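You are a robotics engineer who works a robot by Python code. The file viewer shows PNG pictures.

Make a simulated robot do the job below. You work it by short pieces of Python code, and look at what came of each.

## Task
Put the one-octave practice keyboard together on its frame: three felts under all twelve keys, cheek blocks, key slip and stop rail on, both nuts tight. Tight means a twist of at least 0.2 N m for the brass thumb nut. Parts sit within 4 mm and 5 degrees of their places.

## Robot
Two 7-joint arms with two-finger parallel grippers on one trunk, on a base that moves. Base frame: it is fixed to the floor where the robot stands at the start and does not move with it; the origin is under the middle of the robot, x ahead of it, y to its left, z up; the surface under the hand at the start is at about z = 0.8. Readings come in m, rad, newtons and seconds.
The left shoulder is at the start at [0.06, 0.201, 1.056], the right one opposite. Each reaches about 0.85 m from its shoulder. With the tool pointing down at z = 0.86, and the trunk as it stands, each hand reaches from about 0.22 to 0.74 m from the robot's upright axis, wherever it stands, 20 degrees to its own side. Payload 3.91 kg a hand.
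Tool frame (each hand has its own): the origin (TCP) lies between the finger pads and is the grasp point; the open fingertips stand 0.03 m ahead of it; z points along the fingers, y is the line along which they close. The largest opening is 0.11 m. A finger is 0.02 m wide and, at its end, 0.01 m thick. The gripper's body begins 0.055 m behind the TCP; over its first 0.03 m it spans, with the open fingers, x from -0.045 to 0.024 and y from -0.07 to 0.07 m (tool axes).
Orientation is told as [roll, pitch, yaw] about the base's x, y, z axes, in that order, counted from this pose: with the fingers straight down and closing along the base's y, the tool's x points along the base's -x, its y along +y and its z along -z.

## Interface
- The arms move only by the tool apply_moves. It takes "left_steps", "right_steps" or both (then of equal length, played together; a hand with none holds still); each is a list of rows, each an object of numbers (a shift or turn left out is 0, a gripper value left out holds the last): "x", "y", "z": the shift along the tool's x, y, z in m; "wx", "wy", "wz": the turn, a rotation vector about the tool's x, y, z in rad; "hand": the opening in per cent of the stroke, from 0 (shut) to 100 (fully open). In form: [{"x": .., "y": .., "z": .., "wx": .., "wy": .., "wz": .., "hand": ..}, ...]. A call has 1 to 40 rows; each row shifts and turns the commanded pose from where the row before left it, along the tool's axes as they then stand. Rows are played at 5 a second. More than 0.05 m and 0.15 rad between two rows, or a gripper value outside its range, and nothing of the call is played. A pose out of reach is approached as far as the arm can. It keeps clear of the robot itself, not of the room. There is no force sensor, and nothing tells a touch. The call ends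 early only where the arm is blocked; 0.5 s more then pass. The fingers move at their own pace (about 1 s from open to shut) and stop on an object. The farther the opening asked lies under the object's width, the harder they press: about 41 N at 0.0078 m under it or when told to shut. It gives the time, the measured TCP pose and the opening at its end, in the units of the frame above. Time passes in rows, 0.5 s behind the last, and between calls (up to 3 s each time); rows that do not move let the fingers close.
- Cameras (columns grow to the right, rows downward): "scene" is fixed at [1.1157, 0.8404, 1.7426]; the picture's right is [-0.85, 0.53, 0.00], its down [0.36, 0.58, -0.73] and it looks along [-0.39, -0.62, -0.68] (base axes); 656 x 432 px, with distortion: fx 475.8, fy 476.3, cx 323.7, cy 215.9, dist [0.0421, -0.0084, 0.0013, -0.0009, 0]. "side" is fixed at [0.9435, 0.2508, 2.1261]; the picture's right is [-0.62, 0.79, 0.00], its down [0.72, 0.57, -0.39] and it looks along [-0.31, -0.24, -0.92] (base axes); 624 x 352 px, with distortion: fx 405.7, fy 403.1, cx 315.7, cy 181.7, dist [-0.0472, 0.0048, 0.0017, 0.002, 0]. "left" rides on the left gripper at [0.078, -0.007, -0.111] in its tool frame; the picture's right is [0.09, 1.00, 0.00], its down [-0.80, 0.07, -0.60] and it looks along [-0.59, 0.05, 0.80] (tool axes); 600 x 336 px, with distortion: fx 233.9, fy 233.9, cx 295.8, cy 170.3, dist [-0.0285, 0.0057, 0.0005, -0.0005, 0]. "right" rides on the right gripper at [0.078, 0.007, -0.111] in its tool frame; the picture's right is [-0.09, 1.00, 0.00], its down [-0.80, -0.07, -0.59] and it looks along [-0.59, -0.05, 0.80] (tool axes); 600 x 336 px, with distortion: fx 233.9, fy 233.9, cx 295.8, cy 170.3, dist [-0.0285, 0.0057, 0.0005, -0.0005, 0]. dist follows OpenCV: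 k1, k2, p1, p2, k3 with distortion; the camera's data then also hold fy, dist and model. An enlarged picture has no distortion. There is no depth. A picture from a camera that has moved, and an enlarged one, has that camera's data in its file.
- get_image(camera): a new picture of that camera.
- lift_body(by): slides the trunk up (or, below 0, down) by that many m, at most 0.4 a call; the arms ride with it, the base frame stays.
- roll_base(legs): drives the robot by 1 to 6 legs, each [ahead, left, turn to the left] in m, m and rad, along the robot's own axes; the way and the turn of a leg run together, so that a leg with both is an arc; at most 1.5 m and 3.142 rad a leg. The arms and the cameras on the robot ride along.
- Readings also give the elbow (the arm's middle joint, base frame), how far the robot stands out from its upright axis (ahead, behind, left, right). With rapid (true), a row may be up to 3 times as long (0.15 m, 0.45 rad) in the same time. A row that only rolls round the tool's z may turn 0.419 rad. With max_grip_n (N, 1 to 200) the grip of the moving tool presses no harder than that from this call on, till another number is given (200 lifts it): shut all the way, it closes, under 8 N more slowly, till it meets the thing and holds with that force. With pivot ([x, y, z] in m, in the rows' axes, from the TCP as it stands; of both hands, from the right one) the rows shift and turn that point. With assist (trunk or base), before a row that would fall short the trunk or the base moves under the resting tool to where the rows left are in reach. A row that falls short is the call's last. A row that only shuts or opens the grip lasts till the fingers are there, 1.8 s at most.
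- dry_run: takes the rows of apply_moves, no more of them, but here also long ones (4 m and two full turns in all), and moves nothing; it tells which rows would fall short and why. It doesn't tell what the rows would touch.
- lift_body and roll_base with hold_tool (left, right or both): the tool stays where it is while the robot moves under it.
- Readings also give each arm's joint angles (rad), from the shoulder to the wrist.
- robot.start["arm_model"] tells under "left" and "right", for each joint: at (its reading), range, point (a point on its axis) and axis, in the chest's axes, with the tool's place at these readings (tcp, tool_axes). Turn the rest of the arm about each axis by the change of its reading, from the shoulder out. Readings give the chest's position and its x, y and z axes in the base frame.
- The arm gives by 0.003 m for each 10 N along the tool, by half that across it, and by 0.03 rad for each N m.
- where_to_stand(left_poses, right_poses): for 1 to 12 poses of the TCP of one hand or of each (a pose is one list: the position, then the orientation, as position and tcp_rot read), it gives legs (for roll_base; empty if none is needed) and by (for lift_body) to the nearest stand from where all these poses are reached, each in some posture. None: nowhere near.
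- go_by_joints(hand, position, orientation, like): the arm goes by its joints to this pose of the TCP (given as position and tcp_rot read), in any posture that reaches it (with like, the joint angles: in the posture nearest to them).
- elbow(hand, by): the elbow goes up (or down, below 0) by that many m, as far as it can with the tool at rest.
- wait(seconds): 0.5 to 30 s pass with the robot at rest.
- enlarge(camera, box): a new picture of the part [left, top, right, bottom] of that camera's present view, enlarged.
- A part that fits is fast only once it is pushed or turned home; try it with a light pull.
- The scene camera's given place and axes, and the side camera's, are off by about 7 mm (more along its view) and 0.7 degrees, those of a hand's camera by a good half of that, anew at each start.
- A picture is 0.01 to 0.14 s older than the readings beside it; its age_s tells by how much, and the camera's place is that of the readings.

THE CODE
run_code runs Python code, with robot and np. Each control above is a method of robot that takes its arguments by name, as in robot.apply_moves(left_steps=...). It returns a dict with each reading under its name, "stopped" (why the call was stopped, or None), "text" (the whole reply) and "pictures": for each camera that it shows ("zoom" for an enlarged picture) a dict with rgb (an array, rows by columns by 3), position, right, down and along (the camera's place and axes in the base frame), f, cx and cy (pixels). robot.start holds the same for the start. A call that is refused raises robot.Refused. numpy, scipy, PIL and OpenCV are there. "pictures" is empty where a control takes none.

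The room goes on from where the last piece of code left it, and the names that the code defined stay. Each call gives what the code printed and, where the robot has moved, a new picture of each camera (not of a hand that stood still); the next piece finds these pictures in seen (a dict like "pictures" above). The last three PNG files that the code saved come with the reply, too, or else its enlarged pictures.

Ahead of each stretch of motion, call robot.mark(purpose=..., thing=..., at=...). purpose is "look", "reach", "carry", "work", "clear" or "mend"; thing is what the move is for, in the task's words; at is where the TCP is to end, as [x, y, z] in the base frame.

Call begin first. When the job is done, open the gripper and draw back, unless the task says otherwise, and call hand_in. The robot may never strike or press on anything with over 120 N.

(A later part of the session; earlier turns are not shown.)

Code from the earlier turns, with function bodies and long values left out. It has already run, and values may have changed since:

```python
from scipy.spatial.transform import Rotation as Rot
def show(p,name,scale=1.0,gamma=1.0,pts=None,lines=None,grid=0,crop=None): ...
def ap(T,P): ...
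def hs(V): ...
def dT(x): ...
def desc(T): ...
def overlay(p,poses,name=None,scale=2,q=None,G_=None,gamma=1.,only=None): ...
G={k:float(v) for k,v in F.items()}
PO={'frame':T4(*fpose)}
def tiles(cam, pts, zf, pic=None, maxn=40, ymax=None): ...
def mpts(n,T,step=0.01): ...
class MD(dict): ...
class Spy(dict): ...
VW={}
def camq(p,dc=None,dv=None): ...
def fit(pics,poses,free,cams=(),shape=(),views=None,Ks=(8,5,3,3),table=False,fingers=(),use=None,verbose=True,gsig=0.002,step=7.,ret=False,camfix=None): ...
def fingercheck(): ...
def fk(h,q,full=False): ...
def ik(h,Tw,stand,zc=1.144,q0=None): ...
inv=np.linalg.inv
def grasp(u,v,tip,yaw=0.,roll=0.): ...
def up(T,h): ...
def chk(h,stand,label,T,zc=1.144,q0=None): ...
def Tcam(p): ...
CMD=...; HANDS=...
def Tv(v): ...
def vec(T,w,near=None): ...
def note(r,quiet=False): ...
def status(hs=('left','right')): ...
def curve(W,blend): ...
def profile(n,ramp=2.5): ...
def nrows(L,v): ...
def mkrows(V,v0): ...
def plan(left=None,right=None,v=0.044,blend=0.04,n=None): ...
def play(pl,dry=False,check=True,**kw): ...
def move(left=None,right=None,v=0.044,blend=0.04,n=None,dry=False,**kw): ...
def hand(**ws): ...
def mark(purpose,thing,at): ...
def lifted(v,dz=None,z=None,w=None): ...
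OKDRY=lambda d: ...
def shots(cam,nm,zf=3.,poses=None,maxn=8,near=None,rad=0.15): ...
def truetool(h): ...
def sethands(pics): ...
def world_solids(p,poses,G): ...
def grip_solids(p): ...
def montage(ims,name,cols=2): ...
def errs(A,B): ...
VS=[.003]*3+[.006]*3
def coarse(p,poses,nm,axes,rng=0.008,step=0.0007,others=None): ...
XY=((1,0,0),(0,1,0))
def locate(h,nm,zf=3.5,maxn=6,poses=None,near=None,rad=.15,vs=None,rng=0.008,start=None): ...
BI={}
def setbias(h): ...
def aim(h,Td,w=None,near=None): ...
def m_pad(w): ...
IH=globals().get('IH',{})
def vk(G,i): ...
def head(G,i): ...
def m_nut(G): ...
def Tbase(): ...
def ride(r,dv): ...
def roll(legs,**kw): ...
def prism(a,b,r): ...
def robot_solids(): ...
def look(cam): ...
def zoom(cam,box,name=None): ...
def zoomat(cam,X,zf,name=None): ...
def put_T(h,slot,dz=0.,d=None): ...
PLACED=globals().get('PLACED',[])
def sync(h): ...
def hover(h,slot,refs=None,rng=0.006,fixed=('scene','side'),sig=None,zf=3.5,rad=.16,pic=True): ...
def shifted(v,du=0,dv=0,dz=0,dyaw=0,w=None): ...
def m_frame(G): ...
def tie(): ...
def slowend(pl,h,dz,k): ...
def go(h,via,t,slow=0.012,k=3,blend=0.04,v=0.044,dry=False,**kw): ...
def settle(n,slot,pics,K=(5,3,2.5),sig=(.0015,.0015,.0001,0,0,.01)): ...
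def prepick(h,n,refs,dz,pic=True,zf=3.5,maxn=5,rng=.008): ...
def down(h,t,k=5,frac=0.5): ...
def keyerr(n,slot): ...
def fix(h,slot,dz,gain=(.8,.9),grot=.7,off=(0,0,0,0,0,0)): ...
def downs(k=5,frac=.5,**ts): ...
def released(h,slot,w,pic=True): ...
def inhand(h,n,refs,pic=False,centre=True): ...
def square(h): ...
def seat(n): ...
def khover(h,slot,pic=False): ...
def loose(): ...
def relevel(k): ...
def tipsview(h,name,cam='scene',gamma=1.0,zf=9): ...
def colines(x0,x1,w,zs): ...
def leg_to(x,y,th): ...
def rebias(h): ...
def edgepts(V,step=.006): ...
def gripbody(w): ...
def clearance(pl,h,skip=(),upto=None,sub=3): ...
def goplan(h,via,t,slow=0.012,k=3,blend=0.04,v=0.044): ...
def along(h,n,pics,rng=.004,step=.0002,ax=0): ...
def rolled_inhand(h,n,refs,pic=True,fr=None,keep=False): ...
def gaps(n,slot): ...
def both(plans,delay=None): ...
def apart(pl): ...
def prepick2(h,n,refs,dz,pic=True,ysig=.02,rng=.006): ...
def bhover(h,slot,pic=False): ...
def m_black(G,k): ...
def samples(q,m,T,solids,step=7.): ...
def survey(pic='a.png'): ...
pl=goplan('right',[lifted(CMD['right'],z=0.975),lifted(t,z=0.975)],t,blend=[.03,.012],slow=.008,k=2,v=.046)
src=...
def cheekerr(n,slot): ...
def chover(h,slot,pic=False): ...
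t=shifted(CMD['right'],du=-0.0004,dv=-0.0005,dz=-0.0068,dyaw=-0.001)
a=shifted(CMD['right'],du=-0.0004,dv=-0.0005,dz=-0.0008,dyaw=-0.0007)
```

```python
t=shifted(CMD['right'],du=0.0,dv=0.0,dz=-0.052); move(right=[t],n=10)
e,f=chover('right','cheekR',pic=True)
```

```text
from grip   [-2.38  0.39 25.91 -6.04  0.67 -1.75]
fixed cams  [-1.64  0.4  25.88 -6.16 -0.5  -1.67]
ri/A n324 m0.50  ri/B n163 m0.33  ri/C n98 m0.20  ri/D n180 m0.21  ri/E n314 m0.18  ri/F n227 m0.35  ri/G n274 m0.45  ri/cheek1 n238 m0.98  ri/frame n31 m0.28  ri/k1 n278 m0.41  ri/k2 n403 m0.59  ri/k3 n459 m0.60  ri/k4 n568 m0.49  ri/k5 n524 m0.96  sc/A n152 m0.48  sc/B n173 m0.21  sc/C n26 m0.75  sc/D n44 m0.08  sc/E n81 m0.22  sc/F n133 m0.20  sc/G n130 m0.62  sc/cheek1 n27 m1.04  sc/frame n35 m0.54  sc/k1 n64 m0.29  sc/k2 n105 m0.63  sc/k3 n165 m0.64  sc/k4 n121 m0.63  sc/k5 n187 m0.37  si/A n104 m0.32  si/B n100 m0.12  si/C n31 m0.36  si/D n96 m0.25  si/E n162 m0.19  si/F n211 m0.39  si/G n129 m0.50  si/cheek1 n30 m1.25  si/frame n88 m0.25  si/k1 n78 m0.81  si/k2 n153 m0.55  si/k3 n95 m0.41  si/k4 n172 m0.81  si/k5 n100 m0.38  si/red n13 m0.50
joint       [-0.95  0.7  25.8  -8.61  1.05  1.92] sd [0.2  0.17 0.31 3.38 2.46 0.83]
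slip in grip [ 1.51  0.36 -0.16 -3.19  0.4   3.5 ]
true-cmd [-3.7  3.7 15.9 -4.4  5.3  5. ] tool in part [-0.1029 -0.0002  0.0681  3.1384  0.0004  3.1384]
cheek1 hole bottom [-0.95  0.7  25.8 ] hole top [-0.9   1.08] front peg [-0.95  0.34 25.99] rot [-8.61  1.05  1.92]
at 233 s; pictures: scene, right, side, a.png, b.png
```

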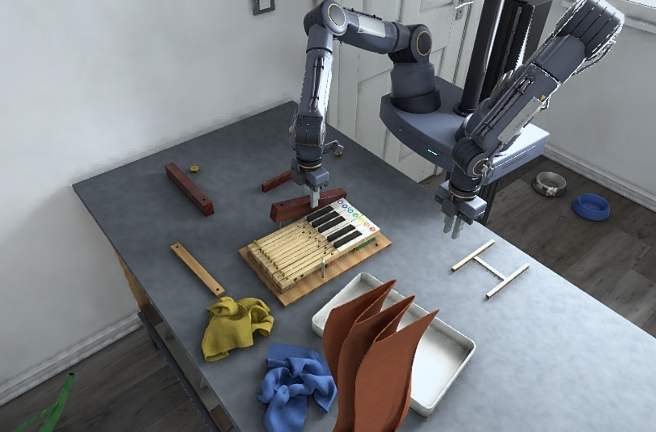

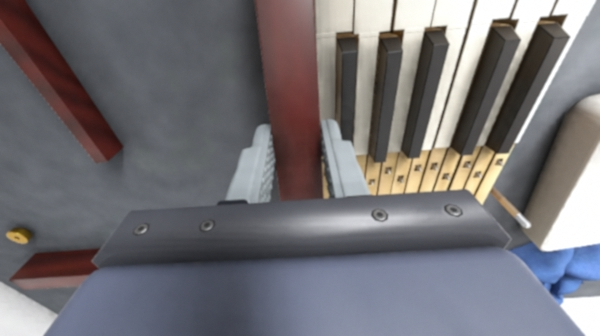

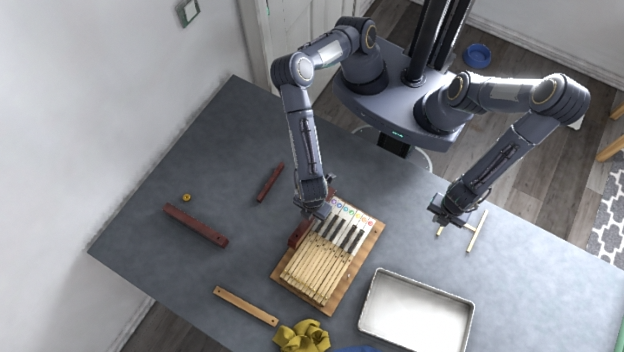

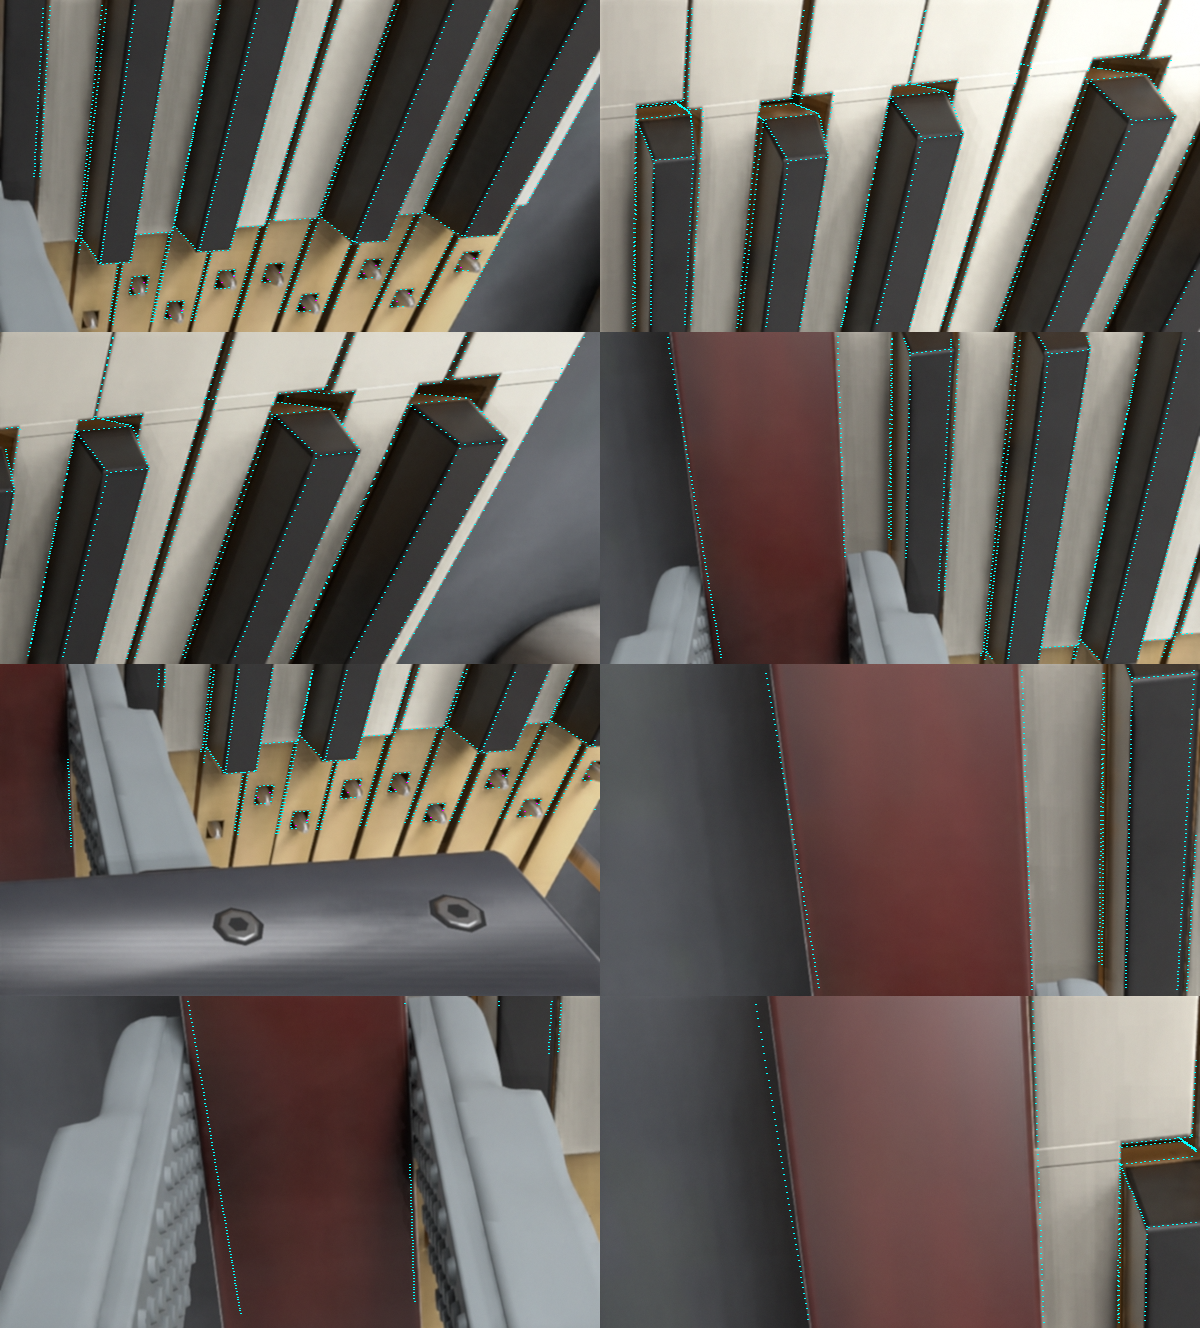

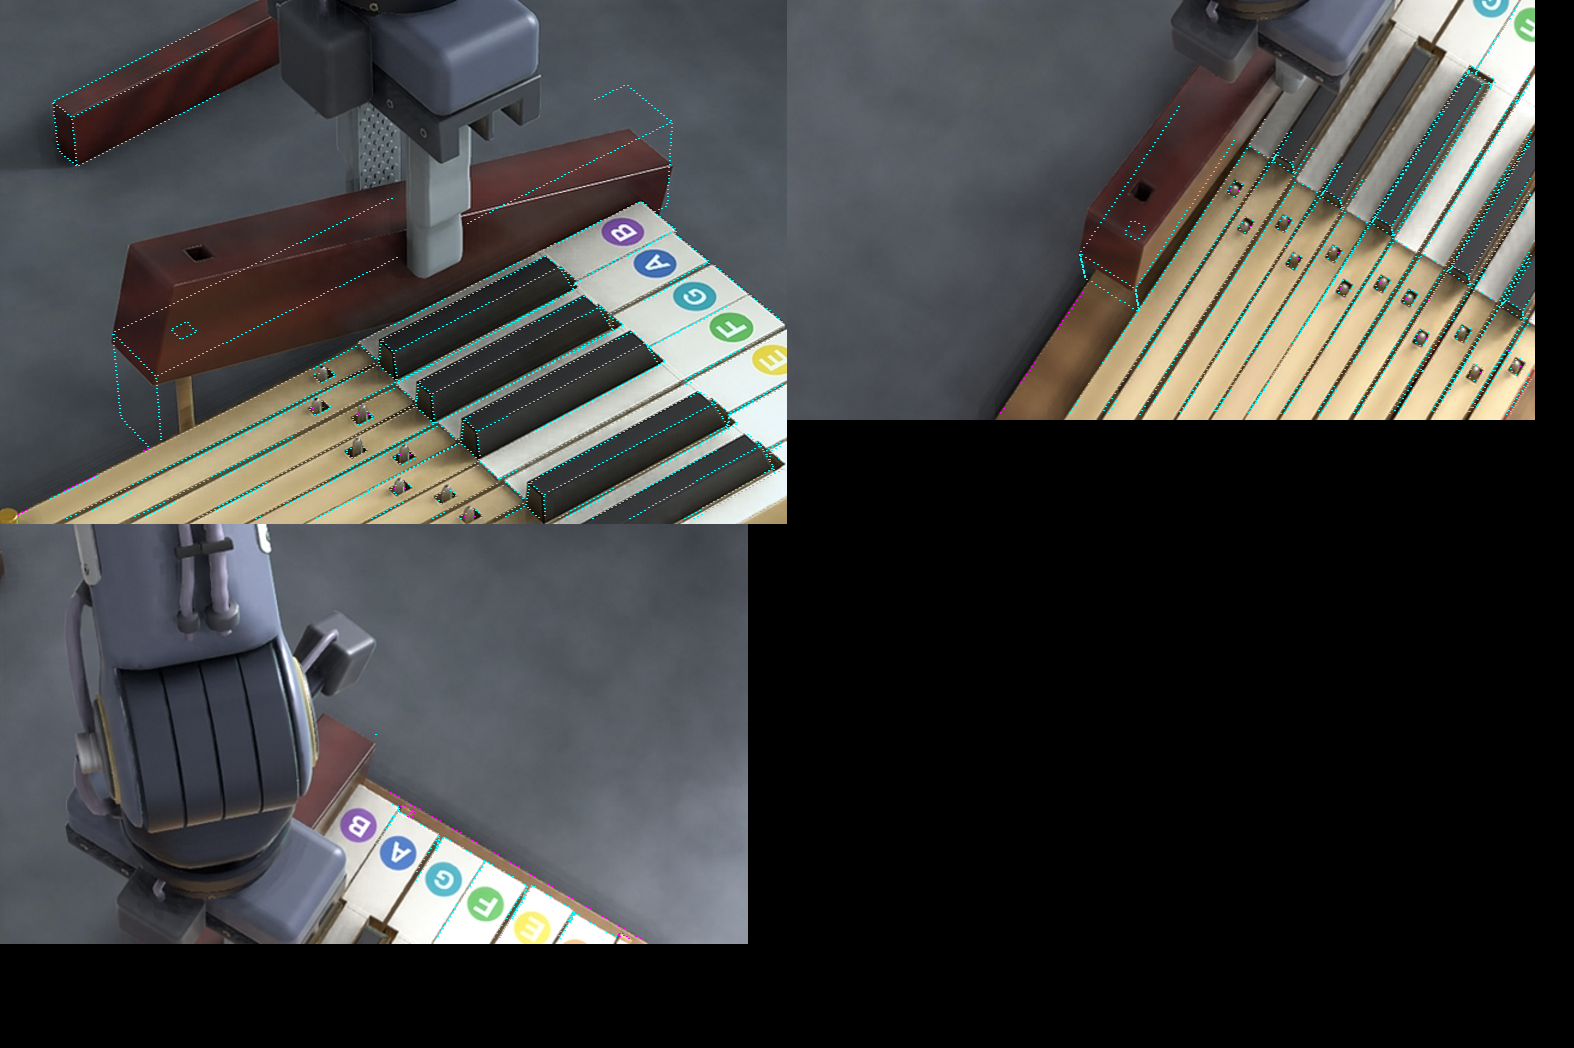

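```python
status(('right',))
S=PO['frame']@seat('cheekR'); best=[]
T=[zoomat('scene',ap(S,[-.1,0,.06]),6),zoomat('scene',ap(S,[0,0,.08]),9),zoomat('side',ap(S,[-.02,0,.08]),6),zoomat('side',ap(S,[-.2,0,.05]),6)]
PO['cheek1']=S@dT(np.array([0.0,0.0,0.060,0,-0.25,0]))
for Ks in ((20,12,8),(6,4,3,2)): fit(T,PO,{'cheek1':[.005,.001,.005,.01,.05,.01]},Ks=Ks,use=['cheek1'])
e,f=cheekerr('cheek1','cheekR'); D=inv(S)@PO['cheek1']
print('front bottom corner',ap(D,[-G['chf'],0,0])*1000,'tool in part',desc(inv(PO['cheek1'])@truetool('right')))
montage([overlay(p,PO,scale=1.2) for p in T],'a.png')
p=zoomat('scene',ap(PO['frame']@seat('cheekL'),[0,0,.062]),30); show(camq(p),'b.png',1.2,lines=[ap(PO['frame']@seat('cheekL'),[[.006,0,z],[.009,0,z]]) for z in np.arange(.05,.0751,.005)])
```

```text
right at [ 0.619  -0.0162  0.9048 -0.0021 -0.0004  0.0914  0.03  ] minus cmd (mm,mrad) [-1.6  3.8 16.  -1.1  4.2  2.5] q [-0.099, 1.19, 0.349, 1.234, -0.812, 1.019, 0.771] elbow [0.4442, -0.2205, 1.2709]
t 233.0 chest [0.0581, -0.0326, 1.144] base [0.059, -0.0334, 0.081]
sc/cheek1 n450 m0.32  si/cheek1 n113 m0.24
sc/cheek1 n442 m0.26  si/cheek1 n113 m0.21
cheek1 hole bottom [ 0.55  0.73 60.19] hole top [-10.79   0.95] front peg [ 6.74  0.21 12.34] rot [  -5.16 -257.56    2.14]
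front bottom corner [-216.6782    0.108     2.9724] tool in part [-0.0922  0.0001  0.0592 -3.1408 -0.2582  3.1388]
at 233 s; pictures: a.png, b.png
```

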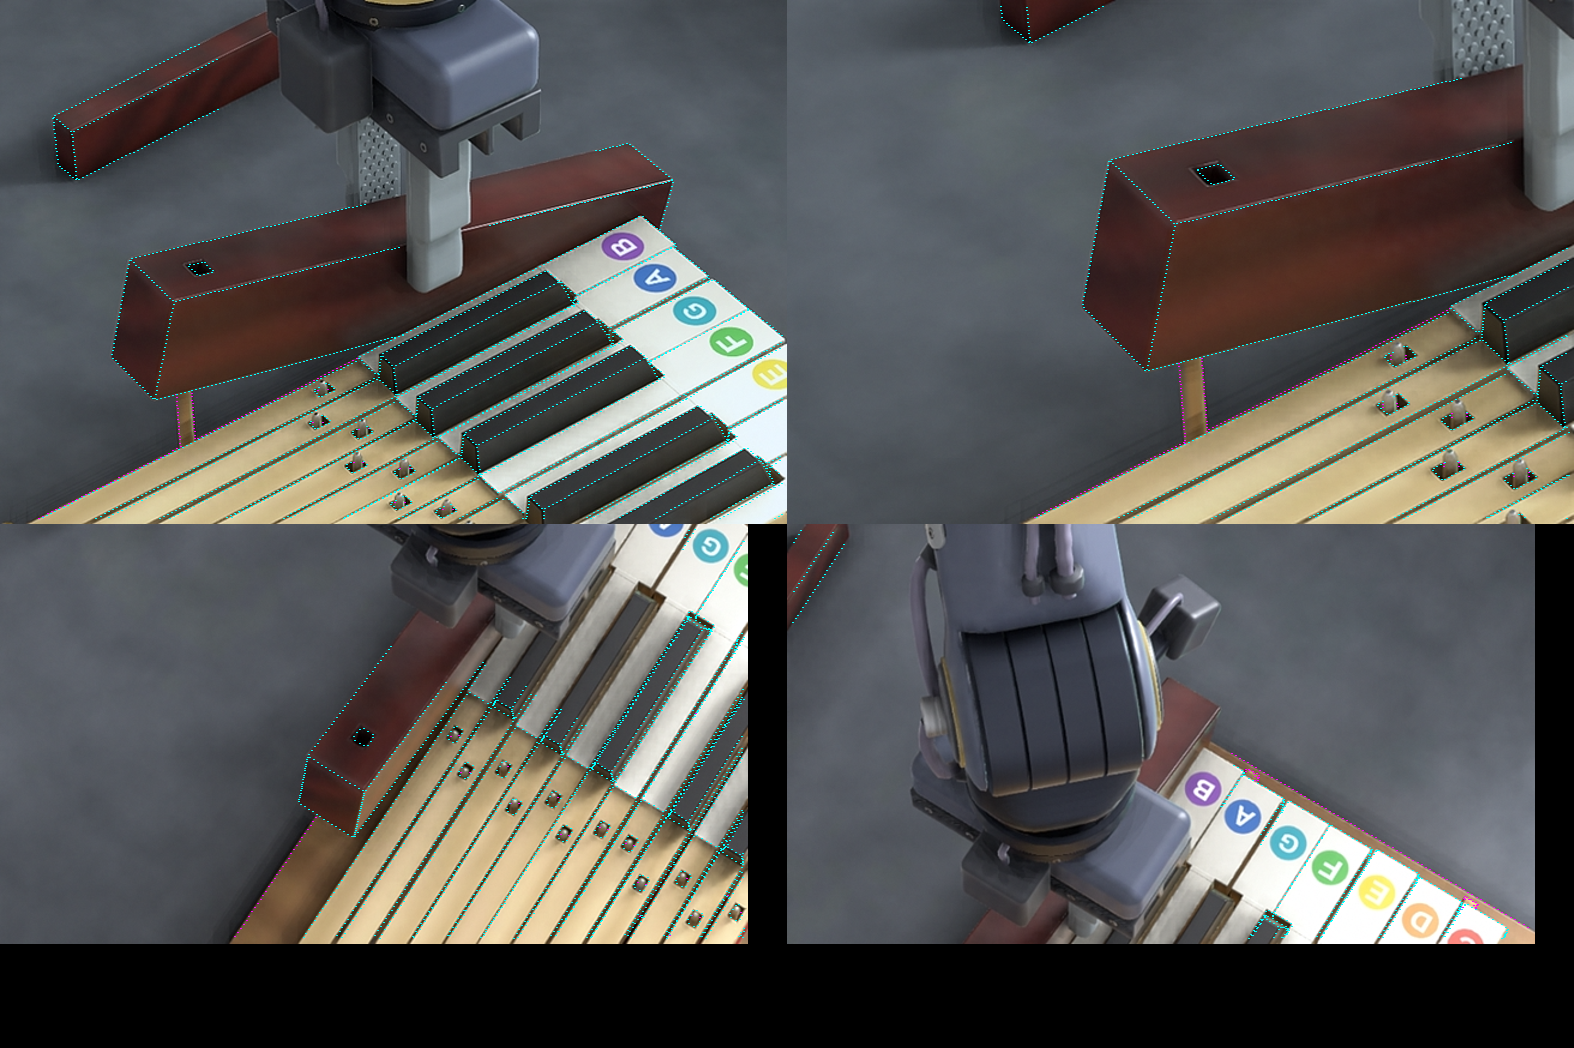

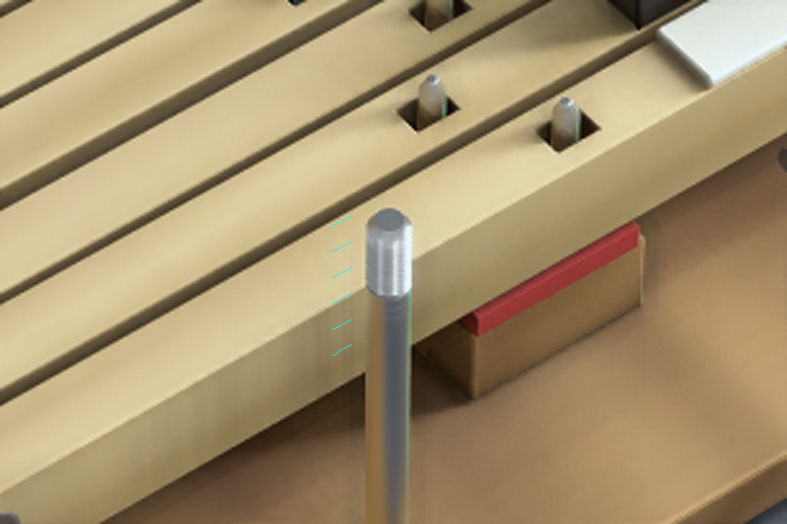

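```python
IH['right']=('cheek1',inv(truetool('right'))@PO['cheek1'])
t=lifted(CMD['right'],0.0135); mark('mend','cheek block',t); move(right=[t],n=3); status(('right',))
src='''
def cmeasure(h,slot,pic=False,sig=(.001,.0004,.001,.005,.015,.004),Ks=(8,5,3,2)):
    "cheek block in the grip at any pitch: the hand by its camera, the block by the fixed cameras"
    n=IH[h][0]; refs=['frame']+PLACED; b=look(h); VW[b['view']]=np.zeros(6); PO[n]=HANDS[h][0]@IH[h][1]
    d=coarse(b,PO,refs,XY,0.006); VW[b['view']][:3]-=d; sync(h)
    fit([b],PO,{},views=VS,Ks=(2.5,2,1.5),step=4,use=refs,verbose=False); sync(h)
    Tr=shots(h,refs,3.,maxn=4,near=HANDS[h][0][:3,3],rad=.22); fit(Tr,PO,{},views=VS,Ks=(5,4,3),use=refs,verbose=False); sync(h)
    S=PO['frame']@seat(slot); print('from grip',errs(PO[n],S)); P=PO[n]
    T=[zoomat('scene',ap(P,[-.1,0,.02]),6),zoomat('scene',ap(P,[-.01,0,.02]),9),zoomat('side',ap(P,[-.02,0,.03]),6),zoomat('side',ap(P,[-.2,0,.03]),6)]
    fit(T,PO,{n:list(sig)},Ks=Ks,use=[n]); print('slip in grip',errs(inv(truetool(h))@PO[n],IH[h][1]))
    IH[h]=(n,inv(truetool(h))@PO[n]); setbias(h); print('true-cmd',np.round(BI[h]*1000,1),'tool in part',desc(inv(IH[h][1])))
    if pic: montage([overlay(p,PO,scale=1.2) for p in T],'a.png')
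    return cheekerr(n,slot)
'''
open('lib26.py','w').write(src); exec(src)
e,f=cmeasure('right','cheekR',pic=True)
```

```text
right at [ 0.6188 -0.0179  0.906   0.002   0.006   0.101   0.0296] minus cmd (mm,mrad) [-1.8  2.1  3.7  3.  10.6 12.1] q [-0.094, 1.182, 0.353, 1.243, -0.803, 1.019, 0.759] elbow [0.4477, -0.2221, 1.2743]
t 233.9 chest [0.0595, -0.0331, 1.1428] base [0.0591, -0.0333, 0.081]
from grip [   0.63    0.87   60.3     0.05 -251.13    8.44]
sc/cheek1 n449 m0.26  si/cheek1 n115 m0.21
slip in grip [-0.07 -0.09  0.19 -1.37  0.69 -1.77]
true-cmd [-3.3  3.   3.1 -0.1 11.7 11.9] tool in part [-0.0922 -0.      0.059   3.1409 -0.2576  3.1409]
cheek1 hole bottom [ 0.52  0.78 60.47] hole top [-10.51   0.79] front peg [ 6.39 -0.45 13.91] rot [  -1.1  -250.45    6.51]
at 234 s; pictures: scene, side, a.png
```

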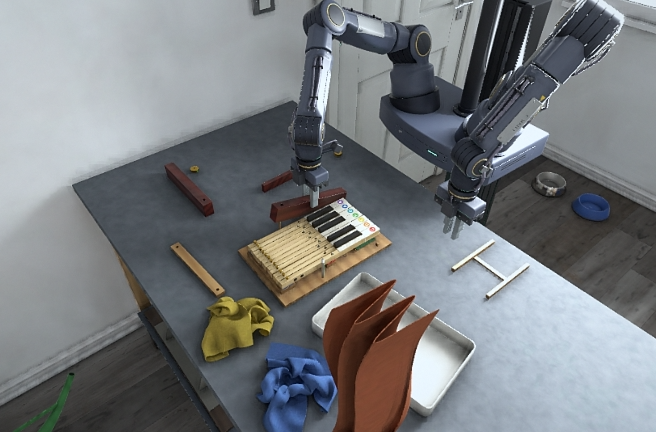

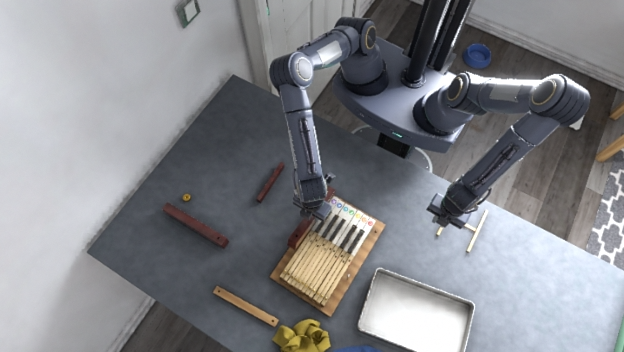

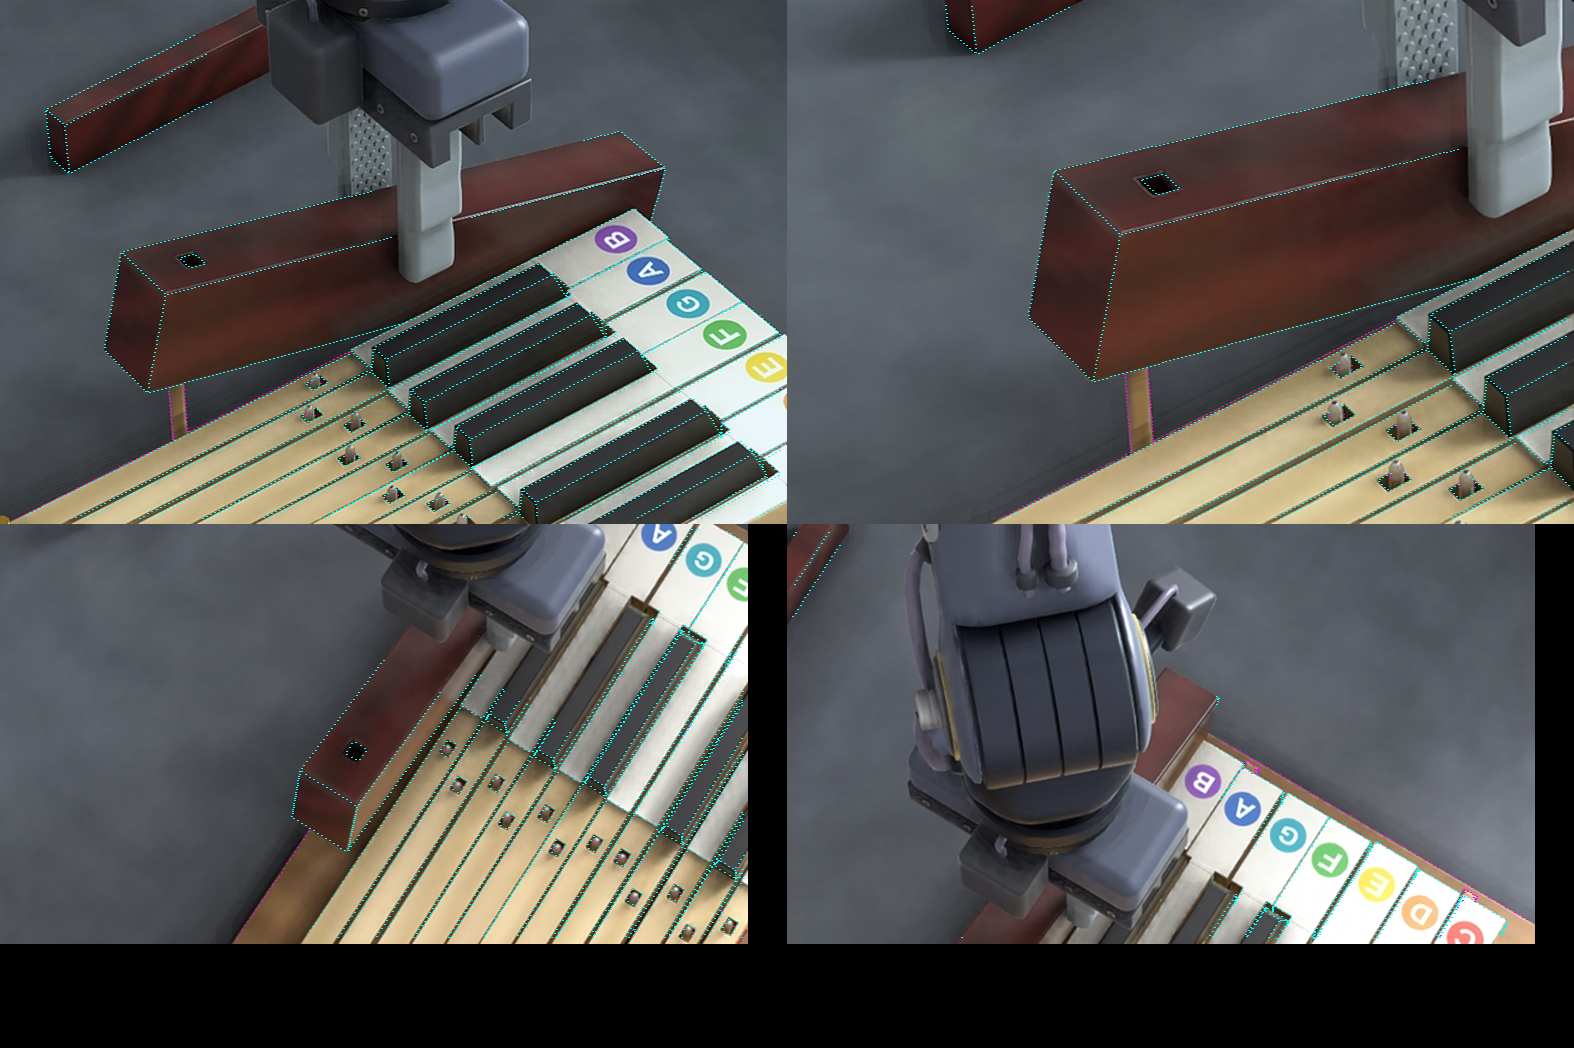

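```python
import inspect
import glob,re,os
fs=sorted(glob.glob('lib*.py'),key=lambda s:int(re.findall(r'\d+',s)[0]) if re.findall(r'\d+',s) else 0)
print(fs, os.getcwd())
import ast
def src(name):
    out=None
    for f in fs:
        t=open(f).read()
        try: tr=ast.parse(t)
        except Exception as e: continue
        for nd in tr.body:
            if isinstance(nd,ast.FunctionDef) and nd.name==name:
                out=(f,ast.get_source_segment(t,nd))
    return out
for n in ['put_T','cmeasure','cheekerr','down','play']:
    s=src(n); print('#',s[0] if s else None); print(s[1] if s else n+' none')
```

```text
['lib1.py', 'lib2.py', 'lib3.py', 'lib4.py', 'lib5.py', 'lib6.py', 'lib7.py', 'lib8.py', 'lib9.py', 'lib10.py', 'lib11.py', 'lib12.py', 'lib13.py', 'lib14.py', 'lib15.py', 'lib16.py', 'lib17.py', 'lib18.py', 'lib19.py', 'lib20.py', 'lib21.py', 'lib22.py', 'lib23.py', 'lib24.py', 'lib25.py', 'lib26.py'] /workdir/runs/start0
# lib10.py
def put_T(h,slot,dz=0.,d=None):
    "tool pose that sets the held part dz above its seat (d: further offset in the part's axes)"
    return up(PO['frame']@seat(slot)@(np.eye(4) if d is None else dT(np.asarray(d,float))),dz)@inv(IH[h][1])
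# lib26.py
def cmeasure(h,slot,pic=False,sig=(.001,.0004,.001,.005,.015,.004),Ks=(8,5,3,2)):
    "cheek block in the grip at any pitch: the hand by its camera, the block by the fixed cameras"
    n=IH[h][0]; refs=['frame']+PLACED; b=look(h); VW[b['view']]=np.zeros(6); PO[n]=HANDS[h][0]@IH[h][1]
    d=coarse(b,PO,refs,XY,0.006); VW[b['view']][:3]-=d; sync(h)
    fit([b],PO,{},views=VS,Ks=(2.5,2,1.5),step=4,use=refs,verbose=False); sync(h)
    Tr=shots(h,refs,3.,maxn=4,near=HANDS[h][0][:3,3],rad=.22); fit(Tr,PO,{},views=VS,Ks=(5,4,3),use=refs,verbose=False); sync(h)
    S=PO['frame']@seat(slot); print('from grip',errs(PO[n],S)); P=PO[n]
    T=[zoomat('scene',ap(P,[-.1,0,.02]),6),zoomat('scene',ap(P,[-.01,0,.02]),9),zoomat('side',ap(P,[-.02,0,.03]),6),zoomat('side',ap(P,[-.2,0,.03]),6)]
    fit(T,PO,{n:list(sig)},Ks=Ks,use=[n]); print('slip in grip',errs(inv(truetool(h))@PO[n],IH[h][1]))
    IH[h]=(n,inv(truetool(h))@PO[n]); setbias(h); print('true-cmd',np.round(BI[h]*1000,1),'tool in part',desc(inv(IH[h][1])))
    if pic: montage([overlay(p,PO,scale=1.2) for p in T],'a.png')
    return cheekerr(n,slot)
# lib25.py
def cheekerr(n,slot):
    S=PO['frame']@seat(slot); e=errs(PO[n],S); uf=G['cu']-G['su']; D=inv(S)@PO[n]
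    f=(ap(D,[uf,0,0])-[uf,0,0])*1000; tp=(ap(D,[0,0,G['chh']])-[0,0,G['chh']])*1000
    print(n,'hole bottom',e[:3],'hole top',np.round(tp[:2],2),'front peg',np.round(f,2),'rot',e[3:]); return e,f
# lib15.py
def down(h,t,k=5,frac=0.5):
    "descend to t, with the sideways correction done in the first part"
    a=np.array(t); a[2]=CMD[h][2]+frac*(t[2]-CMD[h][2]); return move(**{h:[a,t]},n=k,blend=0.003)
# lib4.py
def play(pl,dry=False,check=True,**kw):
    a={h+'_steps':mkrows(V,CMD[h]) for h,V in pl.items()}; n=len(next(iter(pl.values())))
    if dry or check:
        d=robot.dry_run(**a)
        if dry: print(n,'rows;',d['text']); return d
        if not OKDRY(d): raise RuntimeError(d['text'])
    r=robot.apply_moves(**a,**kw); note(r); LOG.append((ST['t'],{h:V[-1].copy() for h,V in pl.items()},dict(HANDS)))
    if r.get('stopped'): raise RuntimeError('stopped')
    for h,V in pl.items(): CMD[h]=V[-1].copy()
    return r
at 234 s; pictures: none, as the robot has not moved
```

```python
for n in ['plan','goplan','truetool','move','dT','up','lifted','shifted','vec','grasp','released','hand','seat']:
    s=src(n); print('#',s[0] if s else None); print(s[1] if s else n+' none')
```

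```text
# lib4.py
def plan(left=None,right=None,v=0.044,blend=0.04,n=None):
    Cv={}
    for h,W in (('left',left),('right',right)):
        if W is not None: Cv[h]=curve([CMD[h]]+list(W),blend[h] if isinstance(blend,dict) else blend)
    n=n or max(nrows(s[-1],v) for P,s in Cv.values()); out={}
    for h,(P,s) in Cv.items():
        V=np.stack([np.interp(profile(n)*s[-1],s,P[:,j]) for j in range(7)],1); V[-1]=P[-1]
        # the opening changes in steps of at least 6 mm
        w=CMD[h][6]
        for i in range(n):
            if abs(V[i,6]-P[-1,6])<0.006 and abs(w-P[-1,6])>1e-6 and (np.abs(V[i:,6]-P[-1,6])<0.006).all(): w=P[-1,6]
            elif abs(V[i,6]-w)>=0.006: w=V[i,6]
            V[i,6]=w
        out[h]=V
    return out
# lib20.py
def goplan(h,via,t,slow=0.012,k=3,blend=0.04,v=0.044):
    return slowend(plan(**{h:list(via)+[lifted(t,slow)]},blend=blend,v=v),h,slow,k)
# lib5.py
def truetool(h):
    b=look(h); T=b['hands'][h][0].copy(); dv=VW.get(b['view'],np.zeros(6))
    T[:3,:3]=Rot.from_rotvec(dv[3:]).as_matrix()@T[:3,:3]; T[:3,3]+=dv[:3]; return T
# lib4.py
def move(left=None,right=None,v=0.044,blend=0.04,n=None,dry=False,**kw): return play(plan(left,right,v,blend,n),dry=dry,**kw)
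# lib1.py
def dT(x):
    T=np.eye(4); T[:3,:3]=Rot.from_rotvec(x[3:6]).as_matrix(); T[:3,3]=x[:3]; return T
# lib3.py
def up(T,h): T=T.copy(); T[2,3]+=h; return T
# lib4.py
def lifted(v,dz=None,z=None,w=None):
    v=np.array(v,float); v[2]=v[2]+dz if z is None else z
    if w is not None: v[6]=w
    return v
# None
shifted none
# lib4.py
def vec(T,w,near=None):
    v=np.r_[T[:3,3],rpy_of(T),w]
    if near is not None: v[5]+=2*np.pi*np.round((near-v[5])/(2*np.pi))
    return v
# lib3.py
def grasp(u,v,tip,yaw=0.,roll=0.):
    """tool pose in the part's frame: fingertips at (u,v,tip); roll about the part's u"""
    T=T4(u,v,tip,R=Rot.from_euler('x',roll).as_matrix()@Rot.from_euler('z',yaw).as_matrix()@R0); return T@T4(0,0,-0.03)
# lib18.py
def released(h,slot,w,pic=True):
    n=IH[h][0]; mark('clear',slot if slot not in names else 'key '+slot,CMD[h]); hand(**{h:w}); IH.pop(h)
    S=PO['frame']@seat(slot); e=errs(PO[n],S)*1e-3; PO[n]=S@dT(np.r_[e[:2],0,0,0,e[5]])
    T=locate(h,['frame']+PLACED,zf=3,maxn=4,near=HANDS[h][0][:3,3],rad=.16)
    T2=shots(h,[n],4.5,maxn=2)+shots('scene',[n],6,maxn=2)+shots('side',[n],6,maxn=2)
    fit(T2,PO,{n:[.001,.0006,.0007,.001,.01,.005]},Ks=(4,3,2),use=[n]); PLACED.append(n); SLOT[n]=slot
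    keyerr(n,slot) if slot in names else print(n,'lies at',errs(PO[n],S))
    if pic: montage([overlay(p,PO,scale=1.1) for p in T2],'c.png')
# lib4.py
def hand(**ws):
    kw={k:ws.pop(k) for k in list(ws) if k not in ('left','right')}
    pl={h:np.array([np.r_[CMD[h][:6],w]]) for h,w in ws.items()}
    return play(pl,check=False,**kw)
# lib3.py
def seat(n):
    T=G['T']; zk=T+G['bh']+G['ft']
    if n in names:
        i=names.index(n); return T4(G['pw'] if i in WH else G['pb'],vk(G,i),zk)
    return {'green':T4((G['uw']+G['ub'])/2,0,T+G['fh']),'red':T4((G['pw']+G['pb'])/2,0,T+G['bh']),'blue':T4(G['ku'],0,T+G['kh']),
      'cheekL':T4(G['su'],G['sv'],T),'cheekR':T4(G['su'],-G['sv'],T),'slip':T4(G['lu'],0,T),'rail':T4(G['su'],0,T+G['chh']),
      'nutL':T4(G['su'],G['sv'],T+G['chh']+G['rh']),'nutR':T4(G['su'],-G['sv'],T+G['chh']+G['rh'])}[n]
at 234 s; pictures: none, as the robot has not moved
```

```python
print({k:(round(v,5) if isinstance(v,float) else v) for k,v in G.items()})
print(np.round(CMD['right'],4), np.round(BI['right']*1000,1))
e,f=cmeasure('right','cheekR',pic=True)
s=src('mkrows'); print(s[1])
s=src('slowend'); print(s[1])
```

```text
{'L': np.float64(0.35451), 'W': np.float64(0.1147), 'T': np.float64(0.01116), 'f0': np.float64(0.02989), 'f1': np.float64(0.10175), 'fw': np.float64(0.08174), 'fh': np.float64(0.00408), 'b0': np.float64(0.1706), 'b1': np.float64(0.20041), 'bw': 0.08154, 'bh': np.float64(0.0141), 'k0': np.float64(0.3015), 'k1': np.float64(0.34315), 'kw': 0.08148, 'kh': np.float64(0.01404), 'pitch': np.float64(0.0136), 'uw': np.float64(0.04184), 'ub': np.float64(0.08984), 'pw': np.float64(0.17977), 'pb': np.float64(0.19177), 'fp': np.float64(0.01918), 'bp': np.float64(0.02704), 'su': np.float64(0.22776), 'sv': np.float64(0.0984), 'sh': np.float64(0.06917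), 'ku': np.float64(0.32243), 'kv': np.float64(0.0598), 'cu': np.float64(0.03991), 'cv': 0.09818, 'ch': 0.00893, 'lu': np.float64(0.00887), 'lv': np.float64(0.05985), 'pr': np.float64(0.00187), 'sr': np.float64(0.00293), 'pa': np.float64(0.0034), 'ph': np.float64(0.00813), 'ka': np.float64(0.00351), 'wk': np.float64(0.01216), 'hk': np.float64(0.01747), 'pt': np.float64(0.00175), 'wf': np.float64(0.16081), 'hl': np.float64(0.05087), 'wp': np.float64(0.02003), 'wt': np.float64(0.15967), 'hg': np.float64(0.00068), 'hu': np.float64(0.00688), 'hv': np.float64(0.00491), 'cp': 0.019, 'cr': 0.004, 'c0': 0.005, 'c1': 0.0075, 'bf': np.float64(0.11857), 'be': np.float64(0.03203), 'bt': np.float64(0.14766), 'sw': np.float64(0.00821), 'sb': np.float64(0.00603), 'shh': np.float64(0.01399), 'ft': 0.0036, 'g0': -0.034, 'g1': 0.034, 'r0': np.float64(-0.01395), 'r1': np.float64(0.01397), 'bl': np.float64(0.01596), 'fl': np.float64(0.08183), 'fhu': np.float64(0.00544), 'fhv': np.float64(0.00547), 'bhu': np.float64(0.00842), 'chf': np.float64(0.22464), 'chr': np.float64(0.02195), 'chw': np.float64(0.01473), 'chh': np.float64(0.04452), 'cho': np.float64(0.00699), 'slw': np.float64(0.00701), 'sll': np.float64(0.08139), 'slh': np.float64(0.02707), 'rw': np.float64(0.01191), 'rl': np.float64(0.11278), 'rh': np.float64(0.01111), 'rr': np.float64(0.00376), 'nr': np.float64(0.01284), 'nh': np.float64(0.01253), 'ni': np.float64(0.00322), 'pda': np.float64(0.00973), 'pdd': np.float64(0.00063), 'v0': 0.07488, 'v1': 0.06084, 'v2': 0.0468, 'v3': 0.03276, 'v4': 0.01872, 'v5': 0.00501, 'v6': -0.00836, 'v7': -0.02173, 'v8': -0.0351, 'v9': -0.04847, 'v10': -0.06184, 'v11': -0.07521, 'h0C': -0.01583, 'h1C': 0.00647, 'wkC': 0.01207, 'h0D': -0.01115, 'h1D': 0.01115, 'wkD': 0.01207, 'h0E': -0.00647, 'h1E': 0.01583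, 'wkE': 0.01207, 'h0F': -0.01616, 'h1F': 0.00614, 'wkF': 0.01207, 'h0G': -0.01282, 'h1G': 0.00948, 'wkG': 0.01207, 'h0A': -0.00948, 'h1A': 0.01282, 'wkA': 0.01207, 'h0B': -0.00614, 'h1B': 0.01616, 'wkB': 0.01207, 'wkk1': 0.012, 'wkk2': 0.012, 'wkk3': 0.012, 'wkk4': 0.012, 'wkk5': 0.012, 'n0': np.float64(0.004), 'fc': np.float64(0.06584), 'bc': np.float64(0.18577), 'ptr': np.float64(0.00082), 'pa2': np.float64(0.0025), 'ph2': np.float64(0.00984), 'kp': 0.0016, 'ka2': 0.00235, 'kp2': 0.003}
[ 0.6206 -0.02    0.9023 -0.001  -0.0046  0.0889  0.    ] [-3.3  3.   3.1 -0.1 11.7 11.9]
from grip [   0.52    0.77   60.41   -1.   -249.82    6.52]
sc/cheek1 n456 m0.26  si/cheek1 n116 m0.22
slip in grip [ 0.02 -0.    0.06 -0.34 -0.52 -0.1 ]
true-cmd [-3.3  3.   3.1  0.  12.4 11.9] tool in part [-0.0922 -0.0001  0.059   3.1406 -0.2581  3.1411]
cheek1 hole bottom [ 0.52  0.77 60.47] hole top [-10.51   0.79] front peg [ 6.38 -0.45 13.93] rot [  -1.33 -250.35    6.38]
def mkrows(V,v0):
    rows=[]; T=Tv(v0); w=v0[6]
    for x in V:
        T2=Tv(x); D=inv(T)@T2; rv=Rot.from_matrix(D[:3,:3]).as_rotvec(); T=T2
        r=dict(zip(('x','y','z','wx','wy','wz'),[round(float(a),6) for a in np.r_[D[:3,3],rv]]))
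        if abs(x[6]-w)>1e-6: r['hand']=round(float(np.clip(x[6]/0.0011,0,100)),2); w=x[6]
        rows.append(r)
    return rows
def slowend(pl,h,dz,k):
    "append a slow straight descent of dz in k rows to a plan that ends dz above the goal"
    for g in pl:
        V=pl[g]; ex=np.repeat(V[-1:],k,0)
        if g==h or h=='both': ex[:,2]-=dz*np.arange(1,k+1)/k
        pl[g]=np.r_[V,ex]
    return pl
at 234 s; pictures: a.png
```

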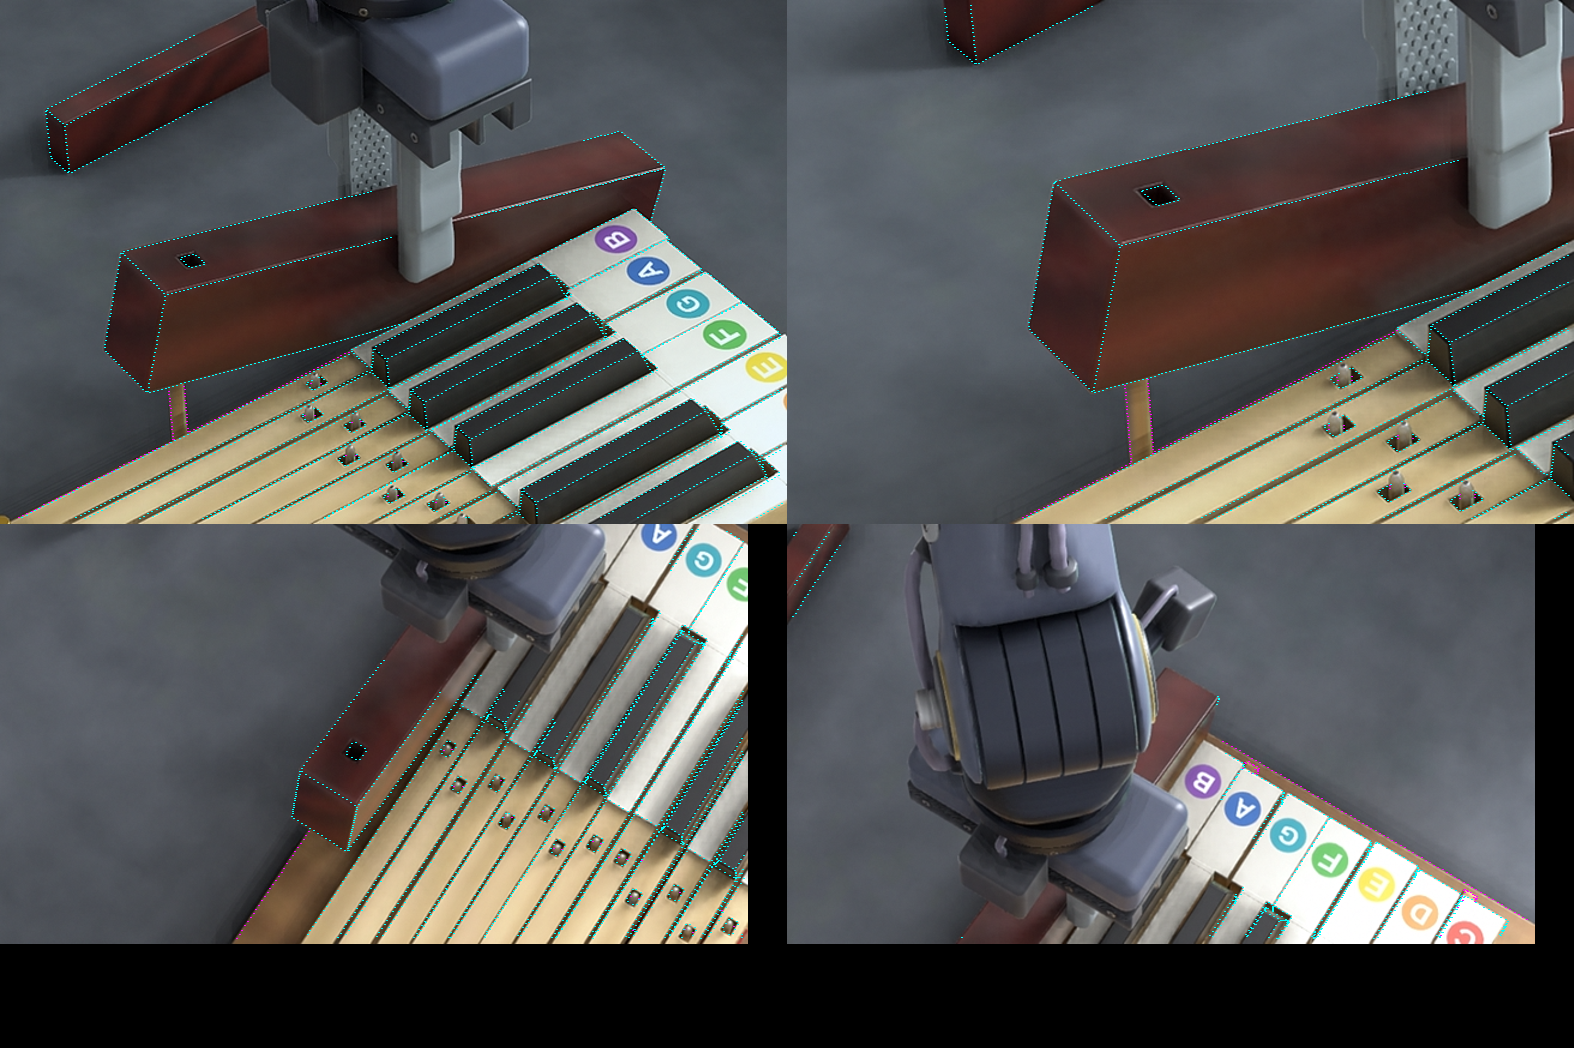

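```python
open('lib27.py','w').write('''
def prows(h,slot,d1,n,B1=None,piv=(0,0,0),ease=True):
    "rows that take the held part from where it is to offset d1 (mm, mrad) from its seat, turning it about piv (part frame); the bias blends to B1"
    nm=IH[h][0]; S=PO['frame']@seat(slot); D0=inv(S)@PO[nm]; D1=dT(np.asarray(d1,float)*1e-3)
    p0=ap(D0,piv); p1=ap(D1,piv); r=Rot.from_matrix(D0[:3,:3].T@D1[:3,:3]).as_rotvec()
    B0=(vec(PO[nm]@inv(IH[h][1]),0,CMD[h][5])-CMD[h])[:6]; B1=B0 if B1 is None else np.asarray(B1,float)*1e-3; V=[]
    for s in (profile(n) if ease else np.arange(1,n+1)/n):
        D=np.eye(4); D[:3,:3]=D0[:3,:3]@Rot.from_rotvec(r*s).as_matrix(); D[:3,3]=p0+(p1-p0)*s-D[:3,:3]@np.asarray(piv,float)
        v=vec(S@D@inv(IH[h][1]),CMD[h][6],CMD[h][5]); v[:6]-=B0+(B1-B0)*s; V.append(v)
    return {h:np.array(V)}
''')
exec(open('lib27.py').read())
print(profile(7))
pl=prows('right','cheekR',[-0.6,0.1,60.,0,5,0],8,B1=[-1.8,3.0,2.0,0,6,9],piv=(0,0,.004))
print(np.round(pl['right'],4)); play(pl,dry=True)
print(clearance(pl,'right'))
```

```text
[0.065  0.2114 0.4146 0.6179 0.8211 0.9512 1.    ]
[[ 0.621  -0.02    0.9038 -0.0008  0.0095  0.0887  0.    ]
 [ 0.6218 -0.0199  0.907  -0.0005  0.0413  0.0883  0.    ]
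 [ 0.6231 -0.0197  0.9115 -0.0001  0.0856  0.0878  0.    ]
 [ 0.6246 -0.0196  0.9159  0.0002  0.1298  0.0872  0.    ]
 [ 0.6263 -0.0194  0.9202  0.0005  0.174   0.0867  0.    ]
 [ 0.6282 -0.0192  0.9245  0.0008  0.2182  0.0862  0.    ]
 [ 0.6295 -0.0191  0.9271  0.001   0.2465  0.0858  0.    ]
 [ 0.63   -0.0191  0.9281  0.001   0.2571  0.0857  0.    ]]
8 rows; every row is in reach
8 rows; gaps: part-B 1.9 @0.7; part-green 2.8 @0.0; part-frame 4.8 @0.0; part-k5 13.5 @1.7; hand-k5 14.5 @0.0; part-table 16.0 @0.0; part-red 22.8 @0.0; part-A 25.3 @8.0; hand-A 26.6 @0.0; hand-B 26.6 @0.0
None
at 234 s; pictures: scene, side
```

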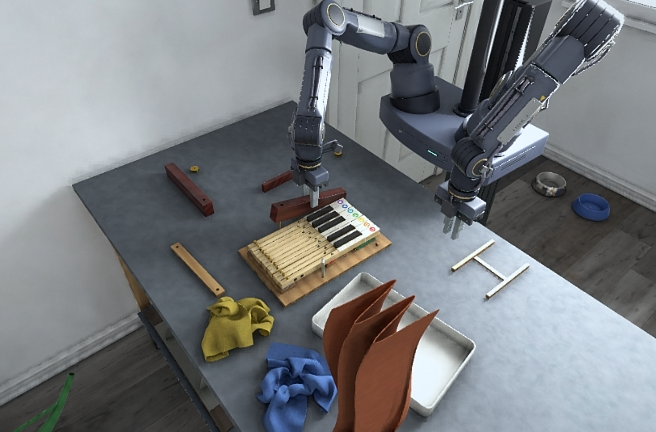

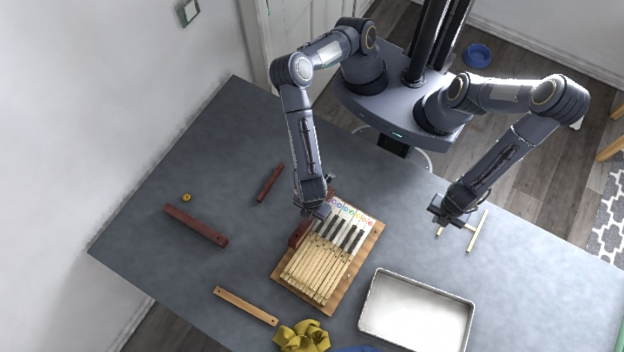

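```python
mark('mend','cheek block',pl['right'][-1]); play(pl)
S=PO['frame']@seat('cheekR')
e,f=cmeasure('right','cheekR',pic=True,sig=(.002,.0006,.002,.005,.03,.005),Ks=(12,8,5,3,2)); print(HANDS['right'][1])
```

```text
from grip [ 0.53 -0.26 58.24 -4.51  5.53 -3.53]
sc/cheek1 n471 m0.31  si/cheek1 n157 m0.28
slip in grip [ 0.08  0.05  1.44 -2.78 -4.82 -0.07]
true-cmd [-0.7  3.3  0.3 -4.7  6.5  4.3] tool in part [-0.092  -0.0003  0.058   3.1377 -0.2629 -3.1413]
cheek1 hole bottom [ 0.61 -0.2  59.68] hole top [0.64 0.12] front peg [ 0.61  0.47 59.81] rot [-7.3   0.71 -3.58]
0.0296
at 236 s; pictures: scene, right, side, a.png
```

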